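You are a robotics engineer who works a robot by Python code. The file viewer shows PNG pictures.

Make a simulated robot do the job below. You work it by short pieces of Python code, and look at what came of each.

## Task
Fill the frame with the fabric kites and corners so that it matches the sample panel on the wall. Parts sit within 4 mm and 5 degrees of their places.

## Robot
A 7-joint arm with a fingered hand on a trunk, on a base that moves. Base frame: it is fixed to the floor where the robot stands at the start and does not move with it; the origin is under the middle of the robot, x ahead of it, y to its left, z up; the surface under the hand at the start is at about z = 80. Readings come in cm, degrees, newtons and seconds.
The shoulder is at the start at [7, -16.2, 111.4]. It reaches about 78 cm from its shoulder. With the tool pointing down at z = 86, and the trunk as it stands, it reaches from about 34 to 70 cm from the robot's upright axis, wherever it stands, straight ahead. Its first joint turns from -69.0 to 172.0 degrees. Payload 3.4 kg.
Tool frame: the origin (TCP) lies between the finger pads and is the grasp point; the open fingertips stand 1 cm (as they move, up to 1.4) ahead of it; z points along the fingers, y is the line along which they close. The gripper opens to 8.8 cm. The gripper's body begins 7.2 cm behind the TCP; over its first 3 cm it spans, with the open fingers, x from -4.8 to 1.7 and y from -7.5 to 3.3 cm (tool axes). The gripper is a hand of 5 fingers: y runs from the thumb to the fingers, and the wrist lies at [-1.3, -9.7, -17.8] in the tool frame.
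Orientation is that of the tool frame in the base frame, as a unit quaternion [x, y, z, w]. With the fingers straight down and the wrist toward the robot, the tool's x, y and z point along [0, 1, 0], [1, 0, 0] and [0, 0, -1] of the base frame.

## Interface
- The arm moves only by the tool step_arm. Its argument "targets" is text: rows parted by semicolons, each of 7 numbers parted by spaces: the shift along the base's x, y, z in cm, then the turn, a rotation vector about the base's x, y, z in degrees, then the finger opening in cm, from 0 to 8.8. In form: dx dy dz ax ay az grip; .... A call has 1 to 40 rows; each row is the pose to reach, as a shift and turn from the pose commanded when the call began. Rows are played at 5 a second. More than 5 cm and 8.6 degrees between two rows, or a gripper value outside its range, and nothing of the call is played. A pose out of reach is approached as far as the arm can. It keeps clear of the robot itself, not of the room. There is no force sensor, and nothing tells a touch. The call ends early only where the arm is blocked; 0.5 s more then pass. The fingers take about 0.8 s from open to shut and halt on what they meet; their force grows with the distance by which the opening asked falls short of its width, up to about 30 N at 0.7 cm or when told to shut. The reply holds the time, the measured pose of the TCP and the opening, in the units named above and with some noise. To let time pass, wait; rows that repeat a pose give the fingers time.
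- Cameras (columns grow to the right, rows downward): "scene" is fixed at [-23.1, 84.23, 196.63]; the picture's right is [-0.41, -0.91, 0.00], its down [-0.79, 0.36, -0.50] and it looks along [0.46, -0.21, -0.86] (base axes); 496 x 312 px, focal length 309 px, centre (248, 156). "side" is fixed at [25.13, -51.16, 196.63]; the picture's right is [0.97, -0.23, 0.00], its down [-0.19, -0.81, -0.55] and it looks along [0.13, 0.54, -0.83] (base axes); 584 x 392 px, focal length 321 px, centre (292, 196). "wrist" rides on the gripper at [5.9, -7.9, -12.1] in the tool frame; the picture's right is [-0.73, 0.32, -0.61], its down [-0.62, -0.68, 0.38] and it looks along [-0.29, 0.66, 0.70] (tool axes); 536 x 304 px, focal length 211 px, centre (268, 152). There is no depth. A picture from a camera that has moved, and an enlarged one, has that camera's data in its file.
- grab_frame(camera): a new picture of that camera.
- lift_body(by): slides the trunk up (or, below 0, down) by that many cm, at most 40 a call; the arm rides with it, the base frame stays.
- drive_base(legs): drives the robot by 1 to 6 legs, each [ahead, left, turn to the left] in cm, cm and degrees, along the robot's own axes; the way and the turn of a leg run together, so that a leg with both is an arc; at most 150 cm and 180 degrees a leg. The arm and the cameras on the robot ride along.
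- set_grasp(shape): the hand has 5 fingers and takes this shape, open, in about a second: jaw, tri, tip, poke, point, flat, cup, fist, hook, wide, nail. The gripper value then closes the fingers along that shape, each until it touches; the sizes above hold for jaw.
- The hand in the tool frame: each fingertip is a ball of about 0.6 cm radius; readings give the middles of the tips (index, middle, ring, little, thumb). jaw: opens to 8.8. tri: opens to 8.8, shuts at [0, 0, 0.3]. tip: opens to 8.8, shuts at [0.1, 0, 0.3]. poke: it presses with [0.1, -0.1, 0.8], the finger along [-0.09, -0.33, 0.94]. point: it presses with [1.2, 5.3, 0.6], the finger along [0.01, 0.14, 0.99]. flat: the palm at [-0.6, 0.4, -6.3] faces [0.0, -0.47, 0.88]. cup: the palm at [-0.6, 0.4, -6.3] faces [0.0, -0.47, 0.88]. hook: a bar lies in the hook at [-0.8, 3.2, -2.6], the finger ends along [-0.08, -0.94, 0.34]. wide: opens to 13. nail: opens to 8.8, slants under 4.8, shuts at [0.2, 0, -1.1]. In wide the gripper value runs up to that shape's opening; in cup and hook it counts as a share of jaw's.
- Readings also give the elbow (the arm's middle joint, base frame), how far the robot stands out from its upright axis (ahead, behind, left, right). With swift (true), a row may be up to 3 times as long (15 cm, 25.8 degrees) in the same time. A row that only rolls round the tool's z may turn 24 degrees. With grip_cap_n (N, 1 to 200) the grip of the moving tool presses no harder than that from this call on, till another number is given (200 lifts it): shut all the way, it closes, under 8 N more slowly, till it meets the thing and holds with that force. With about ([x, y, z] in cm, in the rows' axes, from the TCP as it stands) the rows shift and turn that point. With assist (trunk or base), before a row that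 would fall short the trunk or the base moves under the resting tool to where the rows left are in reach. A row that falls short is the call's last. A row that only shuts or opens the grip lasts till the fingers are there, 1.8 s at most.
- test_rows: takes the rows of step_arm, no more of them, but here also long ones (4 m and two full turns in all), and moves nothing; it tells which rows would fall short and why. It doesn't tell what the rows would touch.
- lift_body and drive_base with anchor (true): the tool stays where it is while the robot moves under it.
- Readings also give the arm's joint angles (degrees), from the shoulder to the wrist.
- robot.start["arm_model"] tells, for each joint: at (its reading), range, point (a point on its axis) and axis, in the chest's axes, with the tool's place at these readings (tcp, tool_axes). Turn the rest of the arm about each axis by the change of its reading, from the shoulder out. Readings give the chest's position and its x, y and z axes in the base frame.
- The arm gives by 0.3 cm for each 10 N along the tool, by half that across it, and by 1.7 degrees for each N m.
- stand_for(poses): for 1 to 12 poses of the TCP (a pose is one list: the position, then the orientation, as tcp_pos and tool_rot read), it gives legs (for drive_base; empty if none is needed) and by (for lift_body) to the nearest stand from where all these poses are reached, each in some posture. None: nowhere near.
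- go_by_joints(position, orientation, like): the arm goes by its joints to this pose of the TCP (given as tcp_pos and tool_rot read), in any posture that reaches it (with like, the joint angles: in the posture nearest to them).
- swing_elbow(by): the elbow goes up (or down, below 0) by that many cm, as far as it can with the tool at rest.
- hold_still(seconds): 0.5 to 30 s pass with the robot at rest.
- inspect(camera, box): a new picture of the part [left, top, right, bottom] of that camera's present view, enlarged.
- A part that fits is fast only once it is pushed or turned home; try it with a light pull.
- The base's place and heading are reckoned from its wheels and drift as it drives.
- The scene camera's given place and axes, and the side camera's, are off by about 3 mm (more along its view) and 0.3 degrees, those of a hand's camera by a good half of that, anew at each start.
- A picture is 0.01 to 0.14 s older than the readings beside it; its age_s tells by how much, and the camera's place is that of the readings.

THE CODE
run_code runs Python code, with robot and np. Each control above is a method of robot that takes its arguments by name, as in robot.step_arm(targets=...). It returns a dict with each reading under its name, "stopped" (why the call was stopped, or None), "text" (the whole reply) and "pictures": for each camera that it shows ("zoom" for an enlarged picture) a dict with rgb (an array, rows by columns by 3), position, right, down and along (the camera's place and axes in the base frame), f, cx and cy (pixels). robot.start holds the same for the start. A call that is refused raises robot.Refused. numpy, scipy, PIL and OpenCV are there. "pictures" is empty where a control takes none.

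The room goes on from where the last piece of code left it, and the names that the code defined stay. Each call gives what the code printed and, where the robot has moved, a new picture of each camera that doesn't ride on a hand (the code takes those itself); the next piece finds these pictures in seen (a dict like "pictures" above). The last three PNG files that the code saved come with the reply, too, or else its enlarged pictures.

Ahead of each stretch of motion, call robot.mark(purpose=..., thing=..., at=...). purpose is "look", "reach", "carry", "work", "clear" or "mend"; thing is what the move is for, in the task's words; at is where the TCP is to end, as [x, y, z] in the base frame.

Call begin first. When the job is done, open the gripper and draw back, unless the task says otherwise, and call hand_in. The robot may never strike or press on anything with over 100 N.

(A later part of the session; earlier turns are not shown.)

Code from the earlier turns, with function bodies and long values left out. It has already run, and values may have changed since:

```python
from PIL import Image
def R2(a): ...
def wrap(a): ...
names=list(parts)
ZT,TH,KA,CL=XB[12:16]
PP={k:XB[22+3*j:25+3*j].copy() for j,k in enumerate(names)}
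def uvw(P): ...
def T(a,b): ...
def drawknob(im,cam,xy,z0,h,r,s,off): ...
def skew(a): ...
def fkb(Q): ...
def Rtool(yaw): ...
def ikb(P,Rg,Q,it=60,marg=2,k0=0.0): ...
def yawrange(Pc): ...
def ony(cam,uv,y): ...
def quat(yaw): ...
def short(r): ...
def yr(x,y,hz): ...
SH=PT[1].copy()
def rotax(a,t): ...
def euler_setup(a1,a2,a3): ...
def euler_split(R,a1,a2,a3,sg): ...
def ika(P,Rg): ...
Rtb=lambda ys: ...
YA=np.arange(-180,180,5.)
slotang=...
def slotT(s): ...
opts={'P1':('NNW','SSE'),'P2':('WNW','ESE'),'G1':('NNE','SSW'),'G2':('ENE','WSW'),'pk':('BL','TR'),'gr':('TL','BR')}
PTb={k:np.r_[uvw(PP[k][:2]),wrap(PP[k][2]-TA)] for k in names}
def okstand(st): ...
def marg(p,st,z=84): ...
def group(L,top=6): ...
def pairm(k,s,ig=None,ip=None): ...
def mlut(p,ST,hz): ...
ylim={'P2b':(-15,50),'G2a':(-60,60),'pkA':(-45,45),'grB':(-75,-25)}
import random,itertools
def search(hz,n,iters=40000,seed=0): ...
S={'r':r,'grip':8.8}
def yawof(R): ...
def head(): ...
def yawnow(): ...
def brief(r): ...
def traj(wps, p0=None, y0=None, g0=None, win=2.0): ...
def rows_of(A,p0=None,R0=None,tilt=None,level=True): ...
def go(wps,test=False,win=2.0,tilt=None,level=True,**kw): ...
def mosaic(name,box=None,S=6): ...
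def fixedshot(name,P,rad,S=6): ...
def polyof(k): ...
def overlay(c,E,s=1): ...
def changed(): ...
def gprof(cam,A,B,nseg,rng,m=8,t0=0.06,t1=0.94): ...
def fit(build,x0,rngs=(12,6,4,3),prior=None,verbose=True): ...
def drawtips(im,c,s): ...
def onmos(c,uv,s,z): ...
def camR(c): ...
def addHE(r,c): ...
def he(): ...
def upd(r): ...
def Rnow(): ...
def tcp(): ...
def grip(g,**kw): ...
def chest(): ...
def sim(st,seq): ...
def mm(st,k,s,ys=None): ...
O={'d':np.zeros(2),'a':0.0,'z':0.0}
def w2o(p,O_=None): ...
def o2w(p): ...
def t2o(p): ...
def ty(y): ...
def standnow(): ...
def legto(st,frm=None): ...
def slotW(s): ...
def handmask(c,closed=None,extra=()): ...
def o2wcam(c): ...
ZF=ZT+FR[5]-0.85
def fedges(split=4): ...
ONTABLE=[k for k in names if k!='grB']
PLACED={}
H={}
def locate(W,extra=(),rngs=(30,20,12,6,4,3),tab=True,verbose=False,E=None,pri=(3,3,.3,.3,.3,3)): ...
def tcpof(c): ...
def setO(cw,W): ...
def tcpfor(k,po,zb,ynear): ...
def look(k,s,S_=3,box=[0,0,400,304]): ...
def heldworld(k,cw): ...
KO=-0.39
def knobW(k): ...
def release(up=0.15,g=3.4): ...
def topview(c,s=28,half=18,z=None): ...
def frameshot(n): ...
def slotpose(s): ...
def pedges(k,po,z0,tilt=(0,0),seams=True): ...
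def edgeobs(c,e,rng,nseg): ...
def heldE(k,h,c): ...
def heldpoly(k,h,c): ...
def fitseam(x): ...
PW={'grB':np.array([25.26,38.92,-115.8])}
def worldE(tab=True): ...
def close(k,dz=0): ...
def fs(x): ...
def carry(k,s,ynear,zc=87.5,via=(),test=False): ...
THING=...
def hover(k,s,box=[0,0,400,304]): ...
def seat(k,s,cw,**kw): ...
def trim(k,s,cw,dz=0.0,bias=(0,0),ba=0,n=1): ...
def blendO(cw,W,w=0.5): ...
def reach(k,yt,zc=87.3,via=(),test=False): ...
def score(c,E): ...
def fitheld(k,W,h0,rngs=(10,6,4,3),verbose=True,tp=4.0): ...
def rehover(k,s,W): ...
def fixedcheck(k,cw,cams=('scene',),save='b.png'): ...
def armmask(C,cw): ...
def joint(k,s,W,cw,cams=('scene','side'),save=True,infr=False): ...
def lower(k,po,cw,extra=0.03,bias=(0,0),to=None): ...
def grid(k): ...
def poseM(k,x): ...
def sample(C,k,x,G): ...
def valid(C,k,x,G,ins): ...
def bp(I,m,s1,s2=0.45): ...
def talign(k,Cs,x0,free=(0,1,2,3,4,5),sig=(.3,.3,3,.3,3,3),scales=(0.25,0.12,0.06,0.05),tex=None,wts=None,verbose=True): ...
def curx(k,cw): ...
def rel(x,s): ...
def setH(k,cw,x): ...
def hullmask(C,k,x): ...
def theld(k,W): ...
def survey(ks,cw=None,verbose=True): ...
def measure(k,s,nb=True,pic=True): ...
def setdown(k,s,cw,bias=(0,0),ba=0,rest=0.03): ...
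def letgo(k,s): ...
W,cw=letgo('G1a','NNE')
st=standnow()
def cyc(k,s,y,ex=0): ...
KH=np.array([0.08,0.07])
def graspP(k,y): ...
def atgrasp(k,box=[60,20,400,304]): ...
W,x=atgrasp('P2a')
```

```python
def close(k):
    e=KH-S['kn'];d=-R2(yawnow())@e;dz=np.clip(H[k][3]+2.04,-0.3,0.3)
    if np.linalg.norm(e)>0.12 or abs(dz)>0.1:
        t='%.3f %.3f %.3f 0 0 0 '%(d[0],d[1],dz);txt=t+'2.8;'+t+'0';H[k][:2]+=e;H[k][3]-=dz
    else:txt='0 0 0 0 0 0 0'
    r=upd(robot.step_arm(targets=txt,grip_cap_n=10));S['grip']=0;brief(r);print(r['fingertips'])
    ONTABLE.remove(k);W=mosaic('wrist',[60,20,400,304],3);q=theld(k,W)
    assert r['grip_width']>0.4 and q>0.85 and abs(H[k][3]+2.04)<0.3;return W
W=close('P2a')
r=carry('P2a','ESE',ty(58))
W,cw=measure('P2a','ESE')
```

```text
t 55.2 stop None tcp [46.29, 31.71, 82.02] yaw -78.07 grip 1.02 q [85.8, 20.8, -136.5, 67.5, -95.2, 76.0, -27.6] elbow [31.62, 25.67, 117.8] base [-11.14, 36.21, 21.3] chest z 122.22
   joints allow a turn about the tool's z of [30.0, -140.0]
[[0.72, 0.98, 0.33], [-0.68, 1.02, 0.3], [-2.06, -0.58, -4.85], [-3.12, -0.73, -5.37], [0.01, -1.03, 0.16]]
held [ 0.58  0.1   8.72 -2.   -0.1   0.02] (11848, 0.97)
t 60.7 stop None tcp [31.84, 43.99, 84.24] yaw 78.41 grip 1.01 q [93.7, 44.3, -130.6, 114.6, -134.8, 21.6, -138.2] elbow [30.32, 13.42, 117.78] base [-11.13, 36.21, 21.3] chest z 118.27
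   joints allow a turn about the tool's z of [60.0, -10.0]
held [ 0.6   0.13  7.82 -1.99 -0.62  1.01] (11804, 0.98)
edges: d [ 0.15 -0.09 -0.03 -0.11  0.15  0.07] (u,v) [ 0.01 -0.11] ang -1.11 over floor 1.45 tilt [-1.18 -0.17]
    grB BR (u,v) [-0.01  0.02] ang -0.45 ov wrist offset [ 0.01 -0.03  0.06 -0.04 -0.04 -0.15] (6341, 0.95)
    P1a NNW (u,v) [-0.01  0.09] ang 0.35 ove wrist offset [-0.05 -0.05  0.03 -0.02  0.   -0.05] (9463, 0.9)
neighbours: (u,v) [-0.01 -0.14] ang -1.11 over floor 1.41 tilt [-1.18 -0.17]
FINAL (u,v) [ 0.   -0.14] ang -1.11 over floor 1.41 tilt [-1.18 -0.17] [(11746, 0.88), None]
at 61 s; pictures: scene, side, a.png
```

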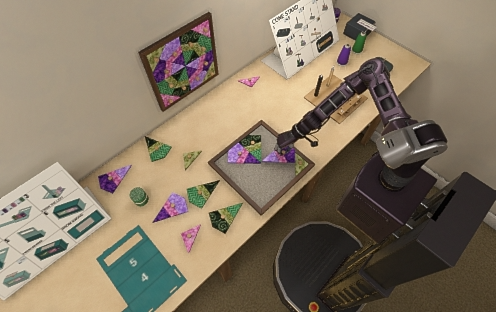

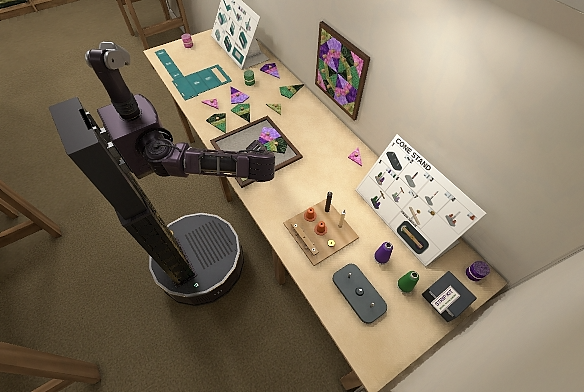

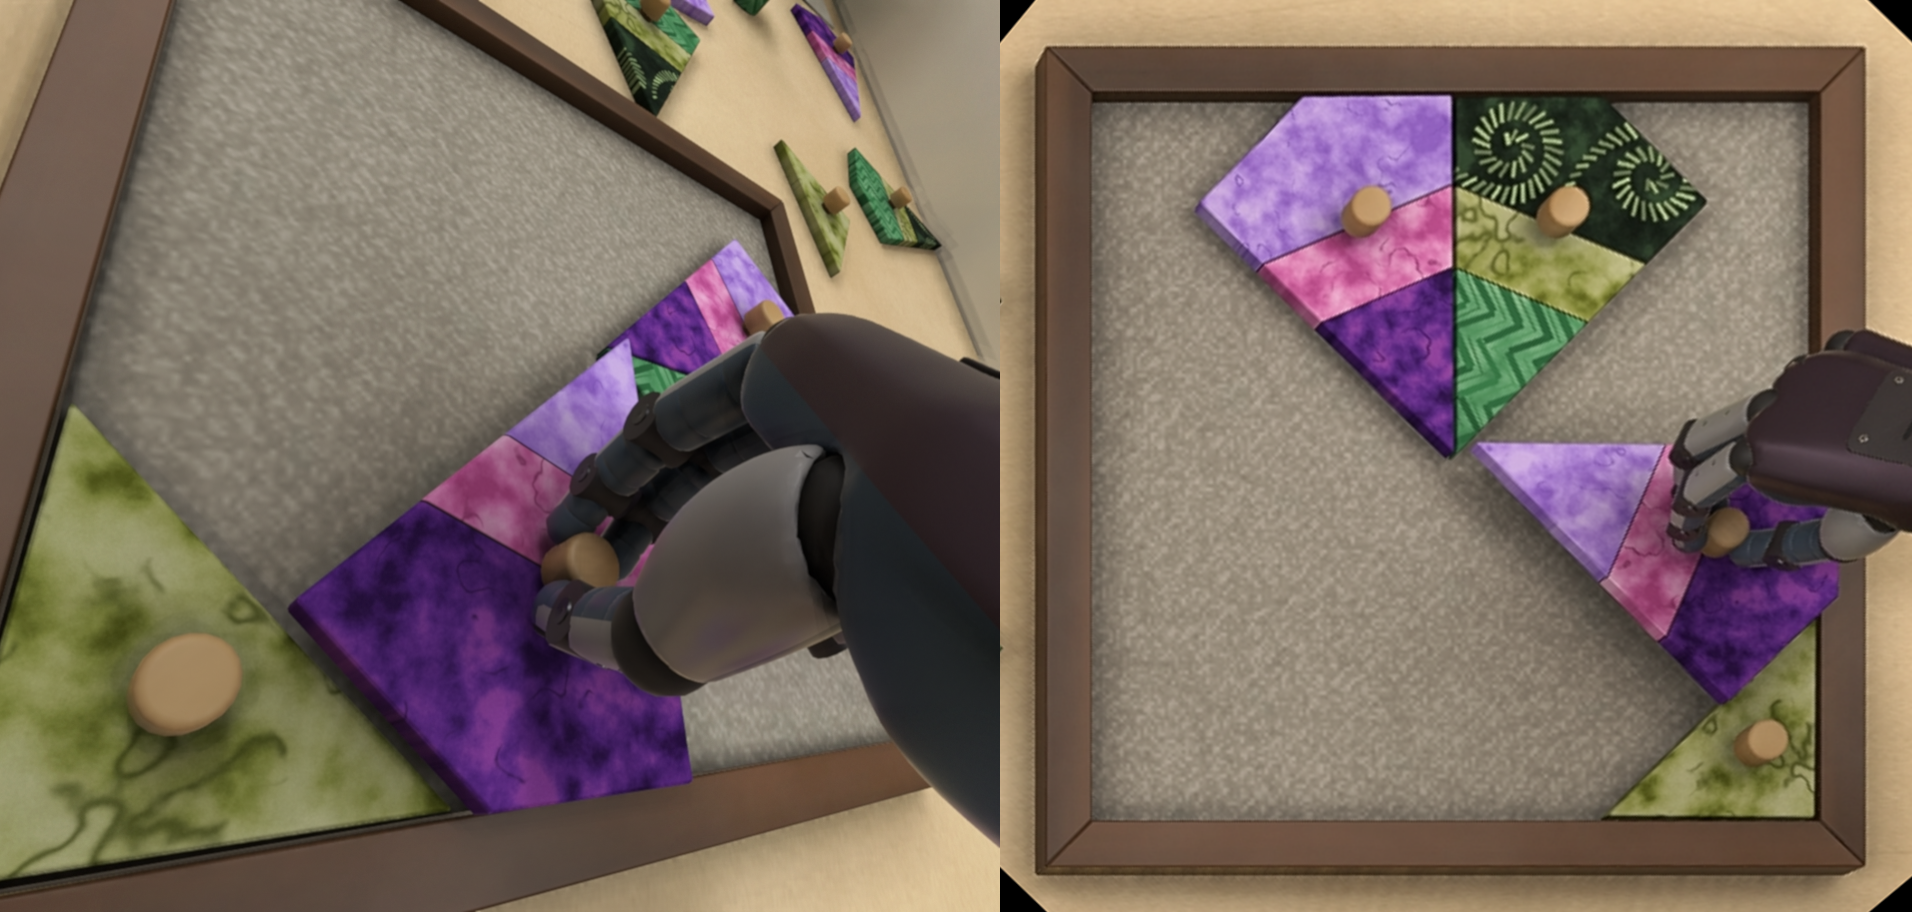

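```python
r=lower('P2a',slotpose('ESE'),cw,extra=-0.1,bias=(0.0,0.02))
W,cw=measure('P2a','ESE')
```

```text
corr [-0.04  0.15] 1.11 -1.31
t 62.0 stop None tcp [31.83, 44.33, 83.11] yaw 79.22 grip 1.01 q [91.6, 43.3, -130.6, 112.5, -135.6, 20.1, -138.9] elbow [30.56, 13.72, 117.04] base [-11.14, 36.21, 21.3] chest z 118.27
   joints allow a turn about the tool's z of [60.0, -10.0]
moved [ 0.02  0.2  -1.38] 1.04
held [ 0.61  0.13  7.83 -2.   -0.61  0.81] (11796, 0.98)
edges: d [ 0.16 -0.1   0.09 -0.1   0.14 -0.04] (u,v) [0.1  0.04] ang -0.17 over floor 0.19 tilt [-0.93 -0.18]
    grB BR (u,v) [-0.01  0.02] ang -0.49 ov wrist offset [ 0.01 -0.03 -0.02 -0.05 -0.01  0.02] (6343, 0.96)
    P1a NNW (u,v) [-0.01  0.09] ang 0.35 ove wrist offset [-0.04 -0.05  0.04 -0.03  0.02  0.02] (8956, 0.89)
neighbours: (u,v) [0.09 0.01] ang -0.17 over floor 0.14 tilt [-0.93 -0.18]
FINAL (u,v) [0.1  0.02] ang -0.17 over floor 0.14 tilt [-0.93 -0.18] [(11683, 0.87), None]
at 62 s; pictures: scene, side, a.png
```

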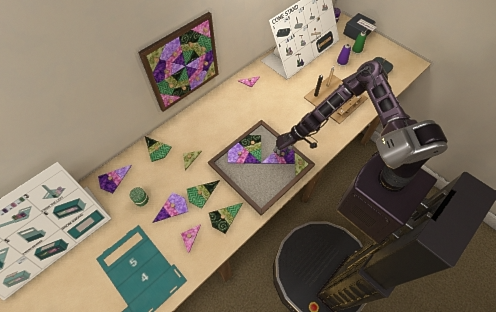

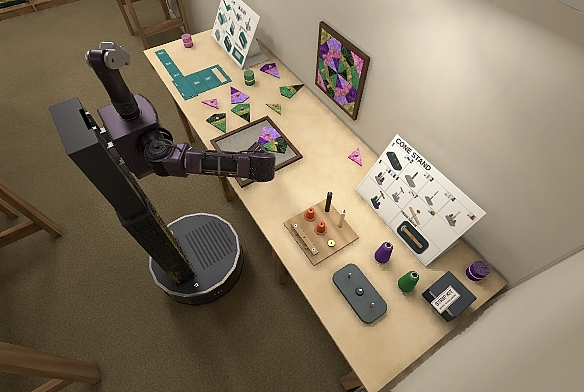

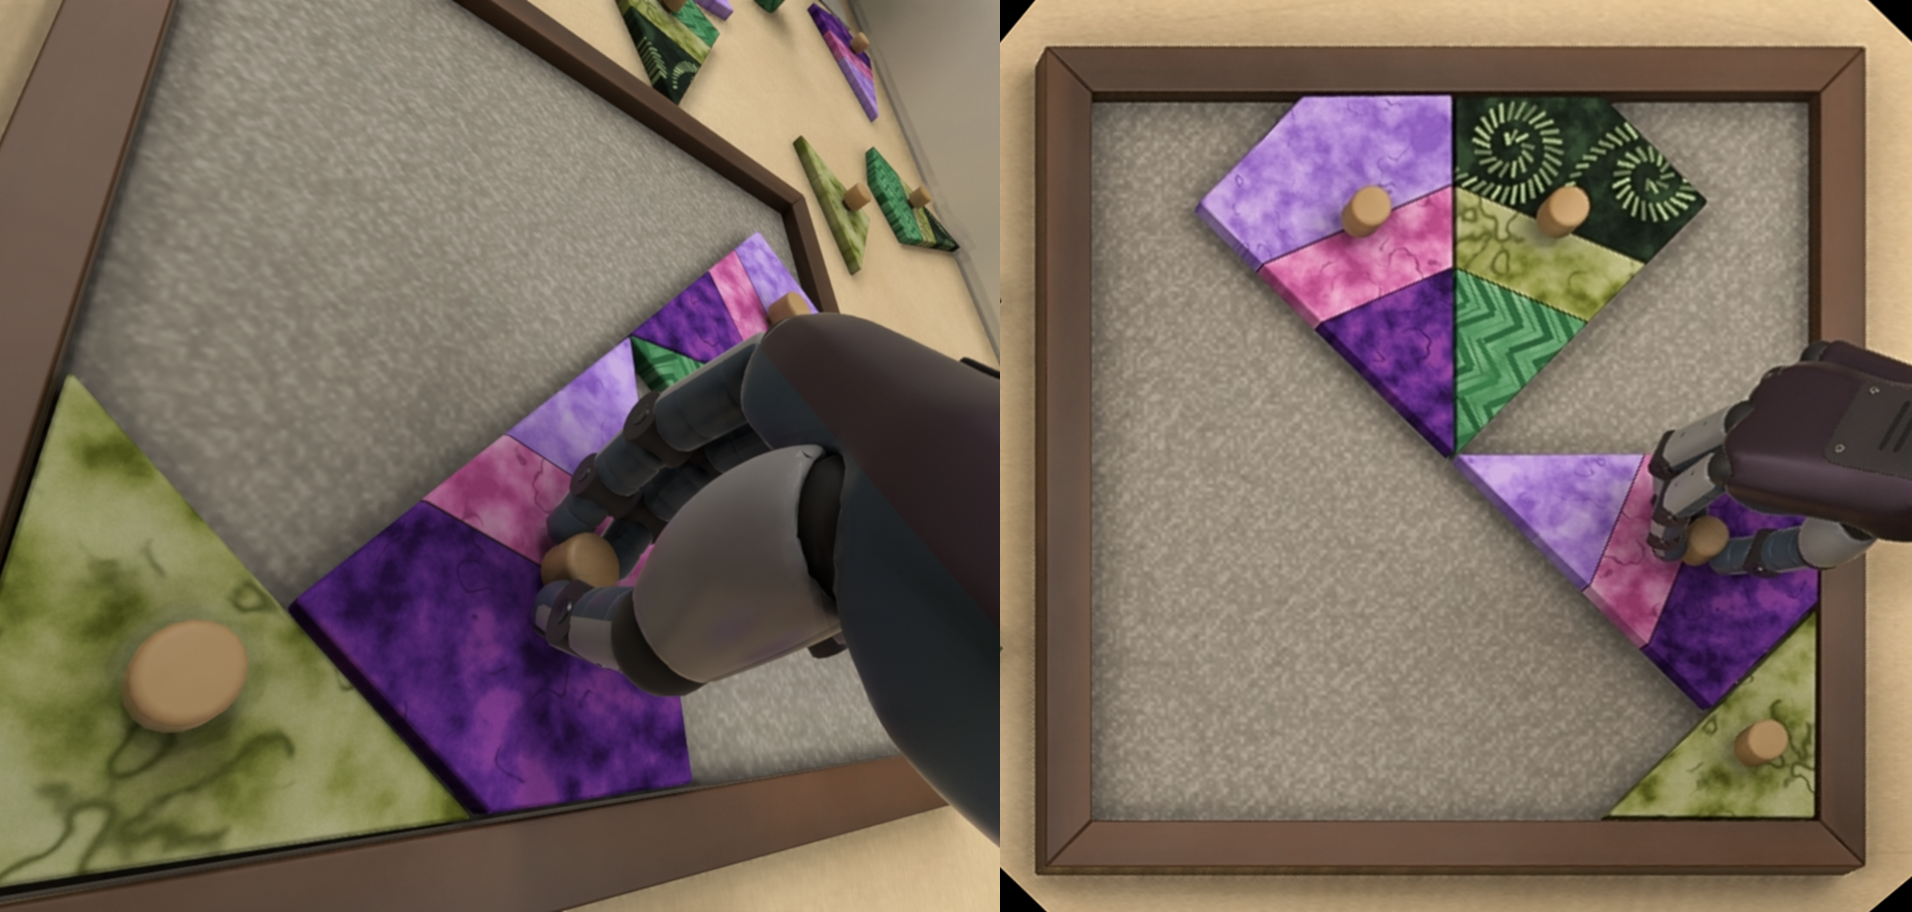

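```python
setdown('P2a','ESE',cw,bias=(-0.02,-0.02),rest=0.05)
W,cw=letgo('P2a','ESE');blendO(cw,W)
```

```text
t 62.7 stop None tcp [31.77, 44.24, 83.04] yaw 79.67 grip 1.01 q [91.8, 43.3, -130.9, 112.5, -135.5, 19.6, -139.3] elbow [30.55, 14.21, 117.22] base [-11.13, 36.21, 21.3] chest z 118.27
   joints allow a turn about the tool's z of [60.0, -10.0]
asked [-0.1  -0.08] 0.17 moved [-0.2  -0.19  0.12] 0.46
t 64.2 stop None tcp [31.76, 44.22, 83.01] yaw 79.67 grip 3.55 q [91.7, 43.3, -130.9, 112.5, -135.5, 19.6, -139.4] elbow [30.55, 14.21, 117.22] base [-11.14, 36.21, 21.3] chest z 118.27
   joints allow a turn about the tool's z of [60.0, -10.0]
held [ 0.63  0.15  8.63 -2.07 -0.36 -0.05] (9493, 0.96)
edges: d [ 0.26  0.04 -0.06 -0.1   0.18  0.02] (u,v) [-0.04  0.06] ang 1.14 over floor 0.04 tilt [-0.01 -0.06]
    grB BR (u,v) [-0.01  0.02] ang -0.47 ov wrist offset [ 0.01 -0.03  0.   -0.06 -0.01  0.05] (6340, 0.96)
    P1a NNW (u,v) [-0.01  0.09] ang 0.35 ove wrist offset [-0.06 -0.09  0.06 -0.01 -0.04  0.05] (7684, 0.89)
neighbours: (u,v) [-0.06  0.02] ang 1.14 over floor -0.01 tilt [-0.01 -0.06]
FINAL (u,v) [-0.05  0.03] ang 1.14 over floor -0.01 tilt [-0.01 -0.06] [(11141, 0.91), None]
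O [-0.1   0.87] 0.32 dz 0.12
at 64 s; pictures: scene, side, a.png
```

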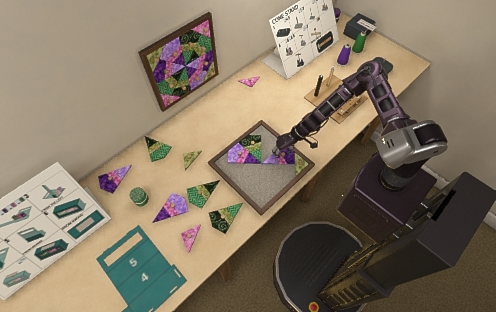

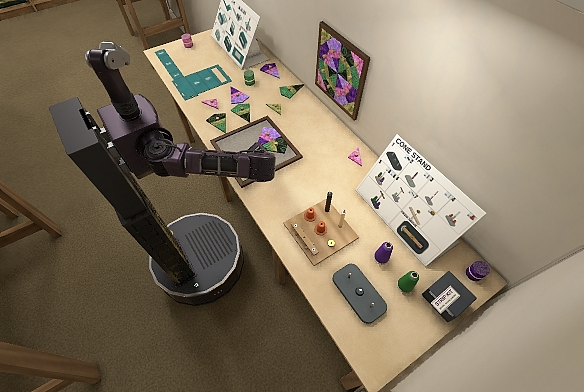

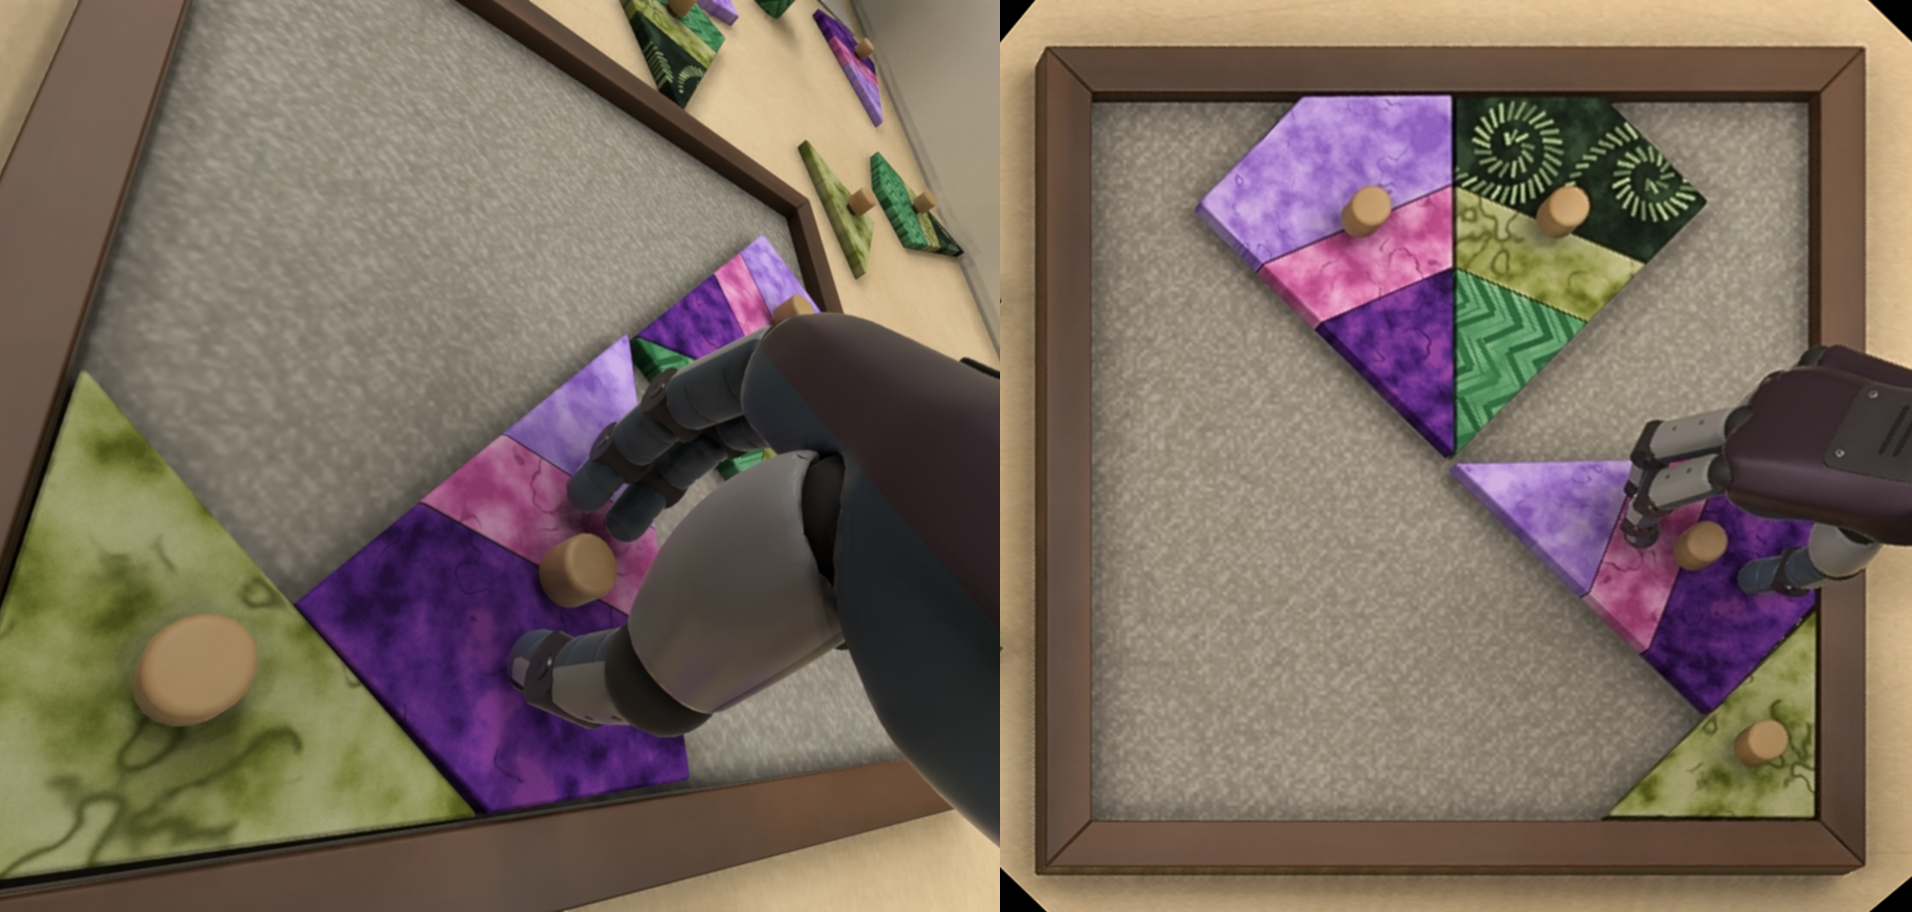

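```python
cur=standnow();print(cur)
ST=np.array([cur[:3]]+[(u,v,h) for u in range(-12,21,2) for v in range(12,100,3) for h in range(-30,81,10) if okstand((u,v,h,0))],float)
from scipy.optimize import linear_sum_assignment as lsa
from scipy.spatial import cKDTree
def search(hz,n,rem,iters=20000,seed=0,init=None,alts=([('G2a','WSW'),('G2b','ENE')],[('G2a','ENE'),('G2b','WSW')])):
    rnd=random.Random(seed)
    MG={k:mlut(PTb[k],ST,hz) for k in names}
    for k,(a,b) in ylim.items():MG[k][:,(YA<a)|(YA>b)]=-99
    MP={s:mlut(slotT(s),ST,hz) for s in slotang}
    ops={(k,s):np.roll(MP[s],-int(round(wrap(slotang[s]-PTb[k][2])/5)),1) for k in names for s in opts[k[:2]]}
    def ev(ch,detail=False):
        best=None
        for g in alts:
            L=rem+g;N=len(L);C=np.zeros((N,N+n-1));I=[];Y={}
            for i,(k,s) in enumerate(L):
                A=MG[k][ch];B=ops[k,s][ch];a=np.minimum(A,B);b=np.minimum(A[:-1],B[1:]);mi=a.max(1)
                C[i,:]=-200;C[i,i]=mi.max();C[i,N:]=b.max(1);I.append(mi.argmax());Y[i]=(a,b)
            K=np.log1p(np.exp((15-C)/3));r_,c_=lsa(K);cost=K[r_,c_].sum()
            if best is None or cost<best[0]:best=(cost,[(L[i],(I[i],I[i]) if c<N else (c-N,c-N+1),int(C[i,c]),int(YA[(Y[i][0][I[i]] if c<N else Y[i][1][c-N]).argmax()])) for i,c in zip(r_,c_)] if detail else None)
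        S_=ST[[0]+list(ch)];D=np.diff(S_,axis=0);dc=(np.hypot(D[:,0],D[:,1]).sum()+0.5*np.abs(D[:,2]).sum())/60
        return (best[0]+dc,best[1],dc) if detail else best[0]+dc
    tr=cKDTree(ST*[1,1,.4])
    init=init or [(10,30,40),(12,48,60),(8,93,50),(4,78,0),(0,60,30)][:n]
    ch=[int(tr.query(np.array(p)*[1,1,.4])[1]) for p in init];c=ev(ch);bb=(c,ch)
    for it in range(iters):
        Tm=1*(1-it/iters)**2+0.01;c2=list(ch);i=rnd.randrange(n)
        if rnd.random()<0.1:j=rnd.randrange(n);c2[i],c2[j]=c2[j],c2[i]
        elif rnd.random()<0.2:c2[i]=rnd.randrange(1,len(ST))
        else:c2[i]=int(tr.query(ST[ch[i]]*[1,1,.4]+np.array([rnd.gauss(0,4) for _ in range(3)]))[1])
        e=ev(c2)
        if e<c or rnd.random()<np.exp((c-e)/Tm):
            ch,c=c2,e
            if c<bb[0]:bb=(c,ch)
    c,L,dc=ev(bb[1],True);print(hz,n,round(c,2),'drive',round(dc*60),ST[bb[1]].astype(int).tolist());print('  ',[(a[0],a[1],int(b[0]),int(b[1]),m,y) for a,b,m,y in sorted(L,key=lambda t:t[1])])
rem=[('P1b','SSE'),('P2b','WNW'),('G1b','SSW'),('pkA','BL'),('pkB','TR'),('grA','TL')]
for hz in(111.4,115,118):
    for n in(4,5):
        for sd in(0,1):search(hz,n,rem,15000,sd)
```

```text
[  0.96942471  36.94135605   1.69681955 118.27      ]
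111.4 4 8.14 drive 165 [[8, 33, 40], [12, 99, 20], [-6, 99, 10], [-8, 60, 10]]
   [('pkA', 'BL', 0, 0, 10, -20), ('grA', 'TL', 0, 0, 34, 30), ('G2b', 'ENE', 0, 1, 18, 75), ('G2a', 'WSW', 1, 1, 5, -45), ('P2b', 'WNW', 1, 2, 19, -5), ('P1b', 'SSE', 2, 2, 29, 5), ('G1b', 'SSW', 2, 3, 20, -35), ('pkB', 'TR', 3, 3, 27, 50)]
111.4 4 6.73 drive 187 [[16, 48, 50], [6, 18, 50], [8, 93, 50], [4, 81, 0]]
   [('G2a', 'ENE', 0, 1, 14, -35), ('G1b', 'SSW', 1, 1, 17, 35), ('pkA', 'BL', 1, 1, 10, 5), ('P2b', 'WNW', 2, 3, 23, -5), ('P1b', 'SSE', 3, 3, 20, 35), ('pkB', 'TR', 3, 3, 17, 50), ('grA', 'TL', 3, 3, 24, -20), ('G2b', 'WSW', 3, 3, 20, -15)]
111.4 5 6.05 drive 184 [[4, 42, 30], [16, 48, 50], [6, 18, 50], [8, 93, 50], [0, 96, 0]]
   [('pkB', 'TR', 0, 0, 24, 75), ('grA', 'TL', 0, 0, 27, 20), ('G2a', 'ENE', 1, 2, 14, -35), ('G1b', 'SSW', 2, 2, 17, 35), ('pkA', 'BL', 2, 2, 10, 5), ('P2b', 'WNW', 3, 4, 23, -5), ('P1b', 'SSE', 4, 4, 37, 15), ('G2b', 'WSW', 4, 4, 26, -40)]
111.4 5 6.07 drive 226 [[16, 48, 50], [6, 18, 50], [-10, 84, 20], [12, 99, 30], [4, 78, 0]]
   [('G2a', 'ENE', 0, 1, 14, -35), ('G1b', 'SSW', 1, 1, 17, 35), ('pkA', 'BL', 1, 2, 14, -10), ('P1b', 'SSE', 2, 2, 21, 25), ('G2b', 'WSW', 2, 2, 26, -35), ('P2b', 'WNW', 3, 4, 25, 10), ('pkB', 'TR', 4, 4, 20, 50), ('grA', 'TL', 4, 4, 25, -20)]
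115 4 8.02 drive 212 [[4, 78, 0], [12, 99, 30], [10, 24, 40], [-12, 48, 0]]
   [('P1b', 'SSE', 0, 0, 22, 45), ('pkB', 'TR', 0, 0, 23, 50), ('grA', 'TL', 0, 0, 22, -15), ('P2b', 'WNW', 1, 1, 9, -15), ('G2a', 'ENE', 1, 2, 11, -30), ('G1b', 'SSW', 2, 2, 15, 45), ('G2b', 'WSW', 2, 2, 24, 70), ('pkA', 'BL', 2, 3, 20, 5)]
115 4 7.78 drive 233 [[12, 99, 20], [18, 33, 20], [-12, 87, 20], [-8, 54, 20]]
   [('P2b', 'WNW', 0, 0, 15, -10), ('G2a', 'ENE', 0, 1, 5, -25), ('grA', 'TL', 1, 1, 29, 45), ('pkA', 'BL', 1, 2, 25, 0), ('P1b', 'SSE', 2, 2, 27, -5), ('G2b', 'WSW', 2, 2, 33, -40), ('G1b', 'SSW', 2, 3, 20, -25), ('pkB', 'TR', 3, 3, 29, 50)]
115 5 5.92 drive 222 [[18, 45, 50], [10, 24, 40], [-10, 99, 20], [12, 99, 30], [0, 75, 10]]
   [('G2a', 'ENE', 0, 1, 13, -30), ('G1b', 'SSW', 1, 1, 15, 45), ('pkA', 'BL', 1, 2, 23, -15), ('G2b', 'WSW', 2, 2, 28, -60), ('grA', 'TL', 3, 3, 18, -70), ('P2b', 'WNW', 3, 4, 22, -5), ('P1b', 'SSE', 4, 4, 20, 45), ('pkB', 'TR', 4, 4, 25, 50)]
115 5 6.26 drive 270 [[12, 99, 20], [12, 99, 40], [10, 24, 40], [-12, 90, 20], [-10, 57, 20]]
   [('P2b', 'WNW', 0, 0, 15, -10), ('grA', 'TL', 0, 0, 25, -65), ('G2a', 'ENE', 1, 2, 13, -30), ('pkA', 'BL', 2, 3, 23, -10), ('P1b', 'SSE', 3, 3, 32, -10), ('G1b', 'SSW', 3, 4, 21, -30), ('pkB', 'TR', 4, 4, 26, 50), ('G2b', 'WSW', 4, 4, 33, 10)]
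118 4 7.24 drive 231 [[12, 99, 30], [16, 33, 30], [-12, 84, 20], [-8, 60, 20]]
   [('P2b', 'WNW', 0, 0, 16, -15), ('G2a', 'ENE', 0, 1, 7, -30), ('grA', 'TL', 1, 1, 30, 45), ('pkA', 'BL', 1, 2, 22, 5), ('P1b', 'SSE', 2, 2, 25, 0), ('G2b', 'WSW', 2, 2, 34, -35), ('G1b', 'SSW', 2, 3, 19, -30), ('pkB', 'TR', 3, 3, 27, 50)]
118 4 7.25 drive 212 [[-2, 42, 30], [12, 99, 30], [18, 33, 20], [-12, 87, 20]]
   [('G1b', 'SSW', 0, 0, 16, 5), ('pkB', 'TR', 0, 0, 21, 65), ('P2b', 'WNW', 1, 1, 16, -15), ('G2a', 'ENE', 1, 2, 7, -25), ('grA', 'TL', 2, 2, 28, 50), ('pkA', 'BL', 2, 3, 24, 5), ('P1b', 'SSE', 3, 3, 27, -5), ('G2b', 'WSW', 3, 3, 33, -40)]
118 5 7.09 drive 223 [[-4, 39, 30], [12, 99, 30], [16, 33, 30], [-10, 84, 20], [0, 75, 20]]
   [('G1b', 'SSW', 0, 0, 19, 5), ('P2b', 'WNW', 1, 1, 16, -15), ('G2a', 'ENE', 1, 2, 7, -30), ('grA', 'TL', 2, 2, 30, 45), ('pkA', 'BL', 2, 3, 21, 5), ('P1b', 'SSE', 3, 3, 26, -15), ('G2b', 'WSW', 3, 3, 31, -30), ('pkB', 'TR', 3, 4, 28, 40)]
118 5 6.82 drive 292 [[12, 99, 30], [16, 48, 50], [16, 30, 10], [-6, 99, 0], [-4, 66, 10]]
   [('P2b', 'WNW', 0, 0, 16, -15), ('grA', 'TL', 0, 0, 21, -65), ('G2a', 'ENE', 1, 2, 14, -25), ('pkA', 'BL', 2, 3, 19, -10), ('P1b', 'SSE', 3, 3, 19, 5), ('G2b', 'WSW', 3, 3, 30, -45), ('G1b', 'SSW', 3, 4, 21, -45), ('pkB', 'TR', 4, 4, 27, 50)]
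at 64 s; pictures: none, as the robot has not moved
```

```python
def mmy(st,k,s):
    d=wrap(slotang[s]-PTb[k][2]);a=marg(PTb[k],st,83);b=np.roll(marg(slotT(s),st),-int(round(d/5)));m=np.minimum(a,b)
    sh=np.array(st[:2])+R2(st[2])@SH[:2];di=np.degrees(np.arctan2(*(PTb[k][:2]-sh)[::-1]));di2=np.degrees(np.arctan2(*(slotT(s)-sh)[::-1]))
    ok=(YA-di>-120)&(YA-di<75)&(YA+d-di2>-120)&(YA+d-di2<75)
    if k in ylim:ok&=(YA>=ylim[k][0])&(YA<=ylim[k][1])
    m=np.where(ok,m,-60);return int(m.max()),int(YA[m.argmax()])
def best(L,us,vs,hs,zs,top=6):
    out=[]
    for st in itertools.product(us,vs,hs,zs):
        if not okstand(st):continue
        M=[]
        for a in L:
            M.append(mmy(st,*a))
            if M[-1][0]<-3:break
        out.append((min(m[0] for m in M),st,M))
    out.sort(key=lambda t:-t[0])
    for m,st,M in out[:top]:print(st,M,[sim(st,cyc(*a,y)) for a,(mm_,y) in zip(L,M)])
    print()
best([('G2a','WSW'),('pkA','BL')],range(12,21,2),range(28,46,2),range(30,71,10),(108,112))
best([('pkA','BL'),],range(6,15,2),range(18,36,2),range(30,61,10),(108,112,115),4)
best([('G1b','SSW'),('P1b','SSE'),('grA','TL'),('pkB','TR'),('G2b','WSW')],range(-4,7,2),range(66,90,3),range(-20,21,10),(112,115,118))
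```

```text
(16, 34, 60, 112) [(7, 15), (8, -25)] [(3, 'joint 3, 6 at its end (1 is at the shoulder)', 'short by 20.1 cm and 30.0 degrees'), (3, 'joint 4, 6 at its end (1 is at the shoulder)', 'short by 36.1 cm and 8.0 degrees')]
(16, 36, 50, 108) [(8, 10), (7, -25)] ['ok', (3, 'joint 4, 6 at its end (1 is at the shoulder)', 'short by 36.4 cm and 8.0 degrees')]
(16, 36, 50, 112) [(7, 20), (10, -25)] ['ok', (3, 'joint 4, 6 at its end (1 is at the shoulder)', 'short by 35.1 cm and 8.0 degrees')]
(18, 32, 50, 108) [(7, 30), (7, -15)] ['ok', (3, 'joint 4, 6 at its end (1 is at the shoulder)', 'short by 39.7 cm and 9.0 degrees')]
(18, 34, 50, 108) [(10, 15), (7, -20)] ['ok', (3, 'joint 4, 6 at its end (1 is at the shoulder)', 'short by 39.6 cm and 9.0 degrees')]
(18, 34, 50, 112) [(10, 25), (7, -20)] ['ok', (3, 'joint 4, 6 at its end (1 is at the shoulder)', 'short by 38.3 cm and 9.0 degrees')]

(12, 32, 50, 108) [(14, -25)] [(3, 'joint 4, 6 at its end (1 is at the shoulder)', 'short by 27.0 cm and 7.0 degrees')]
(10, 32, 50, 108) [(13, -20)] [(3, 'joint 4 at its end (1 is at the shoulder)', 'short by 23.3 cm and 6.0 degrees')]
(14, 34, 50, 112) [(13, -30)] [(3, 'joint 4, 6 at its end (1 is at the shoulder)', 'short by 29.6 cm and 7.0 degrees')]
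(10, 24, 50, 108) [(12, 5)] [(3, 'joint 6 at its end (1 is at the shoulder)', 'short by 38.8 cm and 9.0 degrees')]

(4, 75, -10, 112) [(10, -60), (17, 45), (11, -10), (30, 50), (23, 0)] ['ok', 'ok', 'ok', 'ok', 'ok']
(2, 69, 0, 112) [(9, -45), (9, 50), (13, -5), (34, 60), (19, 10)] [(3, 'joint 3, 4 at its end (1 is at the shoulder)', 'short by 13.0 cm and 40.0 degrees'), 'ok', 'ok', 'ok', 'ok']
(2, 69, 0, 115) [(9, -40), (12, 50), (10, 0), (32, 60), (22, 10)] ['ok', 'ok', 'ok', 'ok', 'ok']
(4, 78, -10, 112) [(9, -90), (21, 40), (10, -15), (23, 40), (24, -5)] ['ok', 'ok', 'ok', 'ok', 'ok']
(0, 66, 10, 115) [(8, -45), (9, 50), (12, 0), (34, 65), (21, 15)] [(3, 'joint 3, 4 at its end (1 is at the shoulder)', 'short by 9.6 cm and 29.0 degrees'), 'ok', 'ok', 'ok', 'ok']
(2, 66, 0, 115) [(10, -35), (9, 50), (8, 0), (29, 60), (22, 15)] ['ok', 'ok', 'ok', 'ok', 'ok']
at 64 s; pictures: scene, side
```

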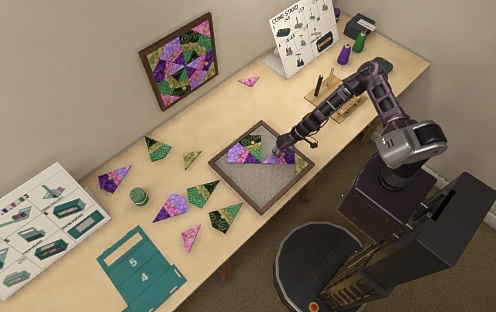

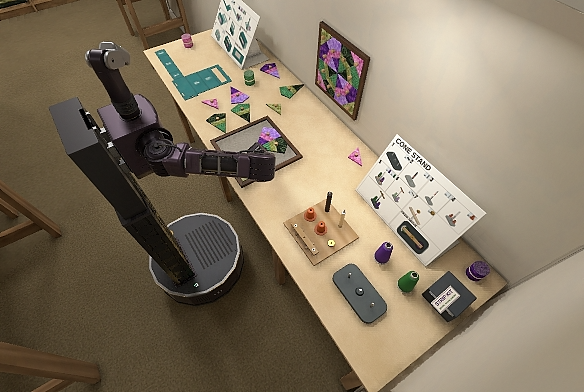

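```python
def gtest(st,k,y):return sim(st,[(PTb[k]*[1,1,0]+[-6,0,0],88,y),(PTb[k],87,y),(PTb[k],82,y),(PTb[k],87,y)])
def ptest(st,s,y,ex=6):return sim(st,[(slotT(s),88,y),(slotT(s),84.2,y),(slotT(s),84.2,y+ex),(slotT(s),84.2,y-ex),(slotT(s),82.8,y),(slotT(s),87,y)])
def mv(st,p,y,z=83):return int(marg(p,st,z)[np.argmin(np.abs(YA-y))])
hz=114
out=[]
for st in itertools.product(range(10,21,2),range(39,58,3),range(20,71,10),(hz,)):
    if okstand(st):out.append((mv(st,PTb['G2a'],-40),st))
for m,st in sorted(out,reverse=True)[:5]:print('C',st,m,gtest(st,'G2a',-40))
out=[]
for st in itertools.product(range(4,19,2),range(14,36,2),range(10,71,10),(hz,)):
    if okstand(st):
        a=mv(st,slotT('ENE'),75);b=marg(PTb['pkA'],st,83);b[(YA<-35)|(YA>25)]=-99;out.append((min(a,int(b.max())),a,int(b.max()),int(YA[b.argmax()]),st))
for m,a,b,y,st in sorted(out,reverse=True)[:6]:print('B2',st,a,b,y,ptest(st,'ENE',72.5),gtest(st,'pkA',y))
out=[]
for st in itertools.product(range(-8,7,2),range(60,90,3),range(-20,31,10),(hz,117)):
    if okstand(st):
        M=[mmy(st,*a) for a in[('G1b','SSW'),('P1b','SSE'),('pkB','TR'),('G2b','WSW')]];b=marg(slotT('BL'),st);b[(YA<-40)|(YA>10)]=-99
        out.append((min([m[0] for m in M]+[int(b.max())]),M,int(b.max()),int(YA[b.argmax()]),mmy(st,'grA','TL'),st))
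for m,M,b,y,g_,st in sorted(out,reverse=True)[:8]:print('D',st,M,b,y,g_,ptest(st,'BL',y),sim(st,cyc('G1b','SSW',M[0][1])))
best([('P2b','WNW'),],range(8,17,2),range(90,108,3),range(10,51,10),(111,114),5)
```

```text
C (14, 51, 60, 114) 19 ok
C (14, 51, 70, 114) 18 (0, 'joint 3, 6 at its end (1 is at the shoulder)', 'short by 6.6 cm and 23.0 degrees')
C (14, 48, 70, 114) 18 ok
C (16, 48, 60, 114) 17 ok
C (12, 51, 70, 114) 17 ok
B2 (12, 26, 20, 114) 17 16 -10 ok ok
B2 (12, 28, 20, 114) 16 16 -10 ok ok
B2 (10, 24, 30, 114) 16 16 -10 ok ok
B2 (10, 26, 30, 114) 15 16 -10 ok ok
B2 (12, 30, 20, 114) 15 15 -15 ok ok
B2 (10, 28, 30, 114) 15 15 -15 ok ok
D (-4, 69, 0, 117) [(11, -35), (14, 20), (14, 45), (31, 0)] 11 10 (-21, 0) ok ok
D (-2, 72, -10, 114) [(11, -45), (12, 30), (10, 45), (29, -5)] 12 10 (-20, -5) ok ok
D (0, 75, -10, 114) [(11, -50), (20, 20), (12, 40), (31, -5)] 10 10 (-10, -5) ok ok
D (4, 78, -20, 114) [(10, -50), (17, 30), (10, 35), (28, -10)] 11 10 (-5, -10) ok ok
D (-6, 69, 0, 114) [(11, -40), (10, 15), (9, 45), (34, -5)] 14 10 (-27, 0) ok ok
D (-4, 66, 0, 114) [(11, -45), (12, 25), (23, 45), (31, 5)] 9 10 (-19, 0) ok ok
D (-8, 66, 10, 114) [(10, -35), (9, 20), (15, 45), (34, 0)] 12 10 (-24, 0) ok ok
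D (-4, 69, 0, 114) [(10, -50), (18, 25), (18, 45), (31, 0)] 9 10 (-17, 0) ok ok
(16, 102, 10, 114) [(20, -15)] ['ok']
(16, 105, 10, 114) [(20, -15)] ['ok']
(12, 99, 20, 114) [(15, -15)] ['ok']
(12, 102, 20, 114) [(15, -15)] ['ok']
(12, 105, 20, 114) [(15, -15)] ['ok']
at 64 s; pictures: scene, side
```

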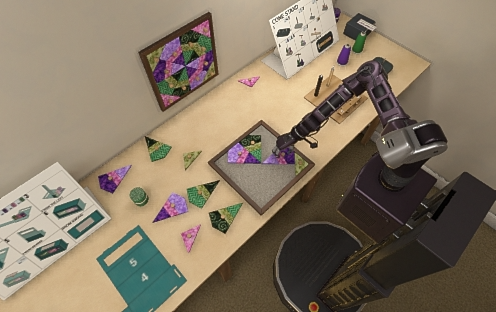

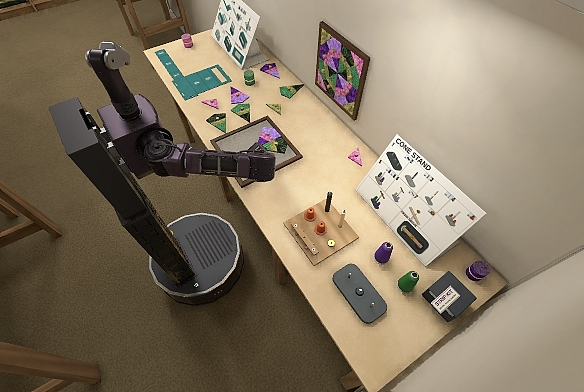

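```python
best([('G2a','WSW'),('P2b','WNW'),('grA','TL')],range(14,21,2),range(99,112,3),range(0,41,10),(111,114),5)
out=[]
for st in itertools.product(range(4,19,2),range(14,40,2),range(10,71,10),(111,114,118)):
    if okstand(st):
        b=marg(PTb['pkA'],st,83);b[(YA<-35)|(YA>40)]=-99
        if b.max()>8:a=mmy(st,'G2b','ENE');out.append((min(a[0],int(b.max())),a,int(b.max()),int(YA[b.argmax()]),st))
for m,a,b,y,st in sorted(out,reverse=True)[:4]:print('B',st,a,b,y,sim(st,cyc('G2b','ENE',a[1])))
out=[]
for st in itertools.product(range(-8,7,2),range(54,90,3),range(-20,41,10),(114,118,121)):
    if okstand(st):
        M=[mmy(st,*a) for a in[('G2b','ENE'),('G1b','SSW'),('P1b','SSE'),('pkB','TR')]];b=marg(slotT('BL'),st);b[(YA<-40)|(YA>15)]=-99
        out.append((min([m[0] for m in M]+[int(b.max())]),M,int(b.max()),int(YA[b.argmax()]),st))
for m,M,b,y,st in sorted(out,reverse=True)[:6]:print('D',st,M,b,y,ptest(st,'BL',y),sim(st,cyc('G2b','ENE',M[0][1],-6)),sim(st,cyc('G1b','SSW',M[1][1],6)))
```

```text
(20, 105, 0, 111) [(14, -20), (19, -15), (27, -60)] ['ok', 'ok', 'ok']
(20, 105, 10, 114) [(14, -60), (15, -15), (22, -70)] [(3, 'joint 3, 6 at its end (1 is at the shoulder)', 'short by 24.9 cm and 37.0 degrees'), 'ok', 'ok']
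(18, 105, 10, 114) [(13, -45), (17, -15), (25, -65)] [(3, 'joint 3, 6 at its end (1 is at the shoulder)', 'short by 20.6 cm and 31.0 degrees'), 'ok', 'ok']
(20, 105, 0, 114) [(13, -15), (23, -15), (29, -60)] ['ok', 'ok', 'ok']
(20, 108, 0, 111) [(13, -25), (20, -15), (27, -65)] ['ok', 'ok', 'ok']

B (10, 34, 70, 111) (13, 40) 13 -30 (2.5, 'joint 3, 6 at its end (1 is at the shoulder)', 'short by 12.4 cm and 52.0 degrees')
B (14, 36, 70, 118) (13, 30) 17 -35 (2.5, 'joint 3, 6 at its end (1 is at the shoulder)', 'short by 13.7 cm and 57.0 degrees')
B (12, 36, 70, 114) (13, 30) 14 -35 (2.5, 'joint 3, 6 at its end (1 is at the shoulder)', 'short by 14.3 cm and 60.0 degrees')
B (12, 34, 70, 114) (13, 25) 18 -30 (2.5, 'joint 3, 6 at its end (1 is at the shoulder)', 'short by 13.6 cm and 57.0 degrees')
D (-2, 69, 0, 121) [(11, 45), (8, -45), (13, 15), (16, 45)] 8 15 ok ok ok
D (4, 78, -10, 118) [(11, 45), (8, -110), (19, 45), (16, 40)] 12 15 ok ok ok
D (-2, 69, 0, 118) [(8, 45), (10, -35), (14, 20), (21, 45)] 11 15 ok ok (7, 'joint 3, 7 at its end (1 is at the shoulder)', 'short by 2.2 cm and 0.0 degrees')
D (2, 69, -10, 118) [(8, 45), (9, -30), (10, 25), (22, 55)] 9 15 ok ok (7, 'joint 3, 7 at its end (1 is at the shoulder)', 'short by 3.3 cm and 1.0 degrees')
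D (-4, 69, 10, 118) [(8, 45), (8, -35), (13, 15), (21, 45)] 11 15 ok ok (5, 'joint 3, 7 at its end (1 is at the shoulder)', 'short by 0.1 cm and 4.0 degrees')
D (2, 72, -10, 118) [(8, 45), (8, -45), (14, 15), (22, 45)] 10 15 ok ok ok
at 64 s; pictures: scene, side
```

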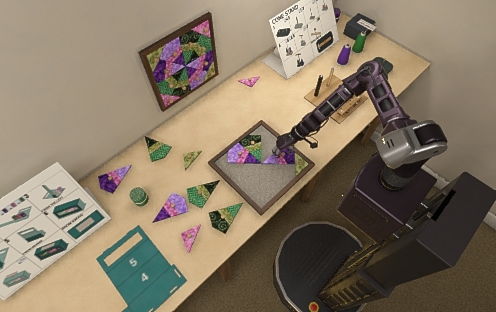

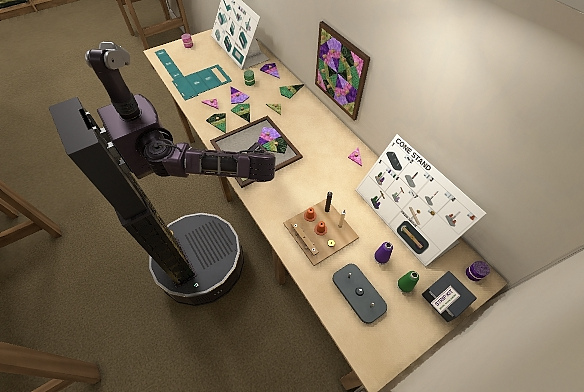

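```python
out=[]
for st in itertools.product(range(10,21,2),range(28,42,2),range(0,41,10),(118.3,)):
    if okstand(st):out.append((mv(st,PTb['pkA'],25),st))
for m,st in sorted(out,reverse=True)[:8]:print(st,m,gtest(st,'pkA',25))
for st in[(0,72,-5,118.5),(2,75,-8,118.5),(-2,69,0,119.5),(0,72,-5,120),(3,77,-10,118.5)]:
    M=[mmy(st,*a) for a in[('G2b','ENE'),('G1b','SSW'),('P1b','SSE'),('pkB','TR')]]
    print(st,M,[mv(st,slotT('BL'),y) for y in(0,5,10,15,20)],ptest(st,'BL',10),ptest(st,'BL',5),sim(st,cyc('G2b','ENE',M[0][1],-6)),[sim(st,cyc('G1b','SSW',y,6)) for y in(-45,-55)],sim(st,cyc('P1b','SSE',M[2][1],6)))
```

```text
(20, 34, 20, 118.3) -21 (1, 'joint 7 at its end (1 is at the shoulder)', 'short by 4.6 cm and 0.0 degrees')
(18, 32, 30, 118.3) -21 (1, 'joint 3, 7 at its end (1 is at the shoulder)', 'short by 5.2 cm and 0.0 degrees')
(18, 32, 20, 118.3) -21 (1, 'joint 7 at its end (1 is at the shoulder)', 'short by 4.5 cm and 0.0 degrees')
(20, 34, 30, 118.3) -22 (1, 'joint 7 at its end (1 is at the shoulder)', 'short by 5.2 cm and 1.0 degrees')
(16, 30, 30, 118.3) -22 (1, 'joint 7 at its end (1 is at the shoulder)', 'short by 4.7 cm and 0.0 degrees')
(20, 34, 10, 118.3) -23 (1, 'joint 7 at its end (1 is at the shoulder)', 'short by 5.4 cm and 0.0 degrees')
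(16, 30, 20, 118.3) -24 (1, 'joint 7 at its end (1 is at the shoulder)', 'short by 4.2 cm and 1.0 degrees')
(18, 32, 40, 118.3) -25 (0, 'joint 7 at its end (1 is at the shoulder)', 'short by 1.5 cm and 1.0 degrees')
(0, 72, -5, 118.5) [(9, 45), (8, -75), (14, 15), (18, 40)] [1, 5, 8, 13, 15] ok ok ok ['ok', 'ok'] ok
(2, 75, -8, 118.5) [(9, 45), (8, -85), (15, 10), (16, 40)] [4, 8, 12, 14, 15] ok ok ok ['ok', 'ok'] ok
(-2, 69, 0, 119.5) [(10, 45), (9, -40), (12, 20), (19, 45)] [-1, 1, 4, 8, 12] ok ok ok ['ok', 'ok'] ok
(0, 72, -5, 120) [(10, 45), (8, -40), (13, 10), (15, 40)] [0, 3, 7, 11, 16] ok ok ok ['ok', 'ok'] ok
(3, 77, -10, 118.5) [(10, 40), (8, -90), (16, 5), (14, 35)] [7, 11, 13, 15, 16] ok ok ok [(7, 'joint 3, 7 at its end (1 is at the shoulder)', 'short by 4.3 cm and 1.0 degrees'), 'ok'] ok
at 64 s; pictures: scene, side
```

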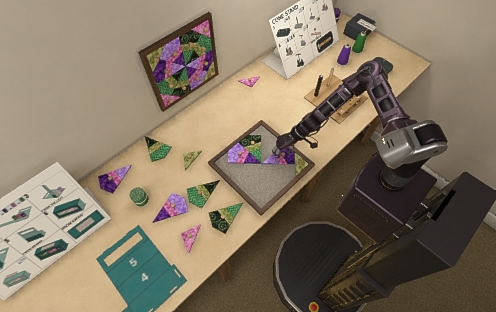

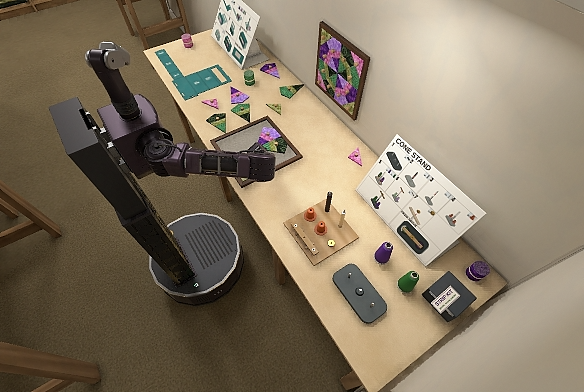

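```python
ys_=np.arange(-80,31,10);print('grasp yaw',ys_)
for st in[(18,33,20,118.3),(20,35,10,118.3),(16,30,30,118.3),(14,28,30,118.3),(20,34,20,118.3)]:print(st,[mv(st,PTb['pkA'],y) for y in ys_])
for st in[(0,72,-5,118.5),(2,75,-8,118.5),(3,77,-10,118.5),(-4,78,0,118.5),(-6,75,10,118.5),(0,81,0,118.5),(-2,84,0,118.5),(-8,72,10,118.5)]:
    print(st,[mv(st,slotT('BL'),y-15) for y in ys_],[mmy(st,*a) for a in[('G2b','ENE'),('G1b','SSW'),('P1b','SSE'),('pkB','TR')]])
for st in[(20,105,0,114),(20,105,0,118)]:print(st,[mv(st,slotT('BL'),y-15) for y in ys_],[mmy(st,*a) for a in[('G2a','WSW'),('P2b','WNW'),('grA','TL')]])
```

```text
grasp yaw [-80 -70 -60 -50 -40 -30 -20 -10   0  10  20  30]
(18, 33, 20, 118.3) [6, 14, 21, 26, 31, 33, 34, 34, 32, 18, -12, -36]
(20, 35, 10, 118.3) [5, 12, 19, 24, 29, 32, 33, 32, 30, 14, -14, -37]
(16, 30, 30, 118.3) [7, 14, 21, 26, 31, 34, 35, 35, 33, 21, -10, -33]
(14, 28, 30, 118.3) [-2, 4, 11, 17, 22, 25, 27, 27, 26, 16, -12, -36]
(20, 34, 20, 118.3) [16, 21, 26, 32, 32, 32, 32, 34, 40, 24, -8, -32]
(0, 72, -5, 118.5) [2, 1, 0, 0, -1, -1, 0, 4, 0, 0, 5, 13] [(9, 45), (8, -75), (14, 15), (18, 40)]
(2, 75, -8, 118.5) [1, 0, 0, -1, -2, -2, 0, 0, -2, 1, 8, 14] [(9, 45), (8, -85), (15, 10), (16, 40)]
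(3, 77, -10, 118.5) [1, 0, 0, -1, -3, 0, 2, 0, -1, 3, 11, 15] [(10, 40), (8, -90), (16, 5), (14, 35)]
(-4, 78, 0, 118.5) [1, 2, 2, 1, 3, 5, 9, 4, 4, 9, 17, 23] [(-8, 40), (8, -50), (22, 5), (-7, 35)]
(-6, 75, 10, 118.5) [1, 1, 0, 0, 0, 3, 9, 3, 2, 6, 14, 21] [(-2, 40), (7, -50), (21, 5), (0, 40)]
(0, 81, 0, 118.5) [0, 0, 0, -1, 0, 3, 2, 0, 4, 12, 18, 20] [(2, 40), (5, -115), (21, 40), (0, 35)]
(-2, 84, 0, 118.5) [1, 0, 0, 4, 6, 9, 4, 4, 10, 17, 24, 27] [(-16, 35), (5, -115), (25, -5), (-15, 30)]
(-8, 72, 10, 118.5) [1, 2, 3, 2, 1, 5, 7, 8, 4, 5, 11, 19] [(-6, 40), (9, -50), (14, 15), (-2, 40)]
(20, 105, 0, 114) [6, 0, 7, 7, 6, 6, 1, -9, -27, -44, -50, -50] [(13, -15), (23, -15), (29, -60)]
(20, 105, 0, 118) [9, 6, 7, 12, 14, 11, 2, -8, -29, -48, -50, -50] [(8, -15), (24, -15), (31, -65)]
at 64 s; pictures: none, as the robot has not moved
```

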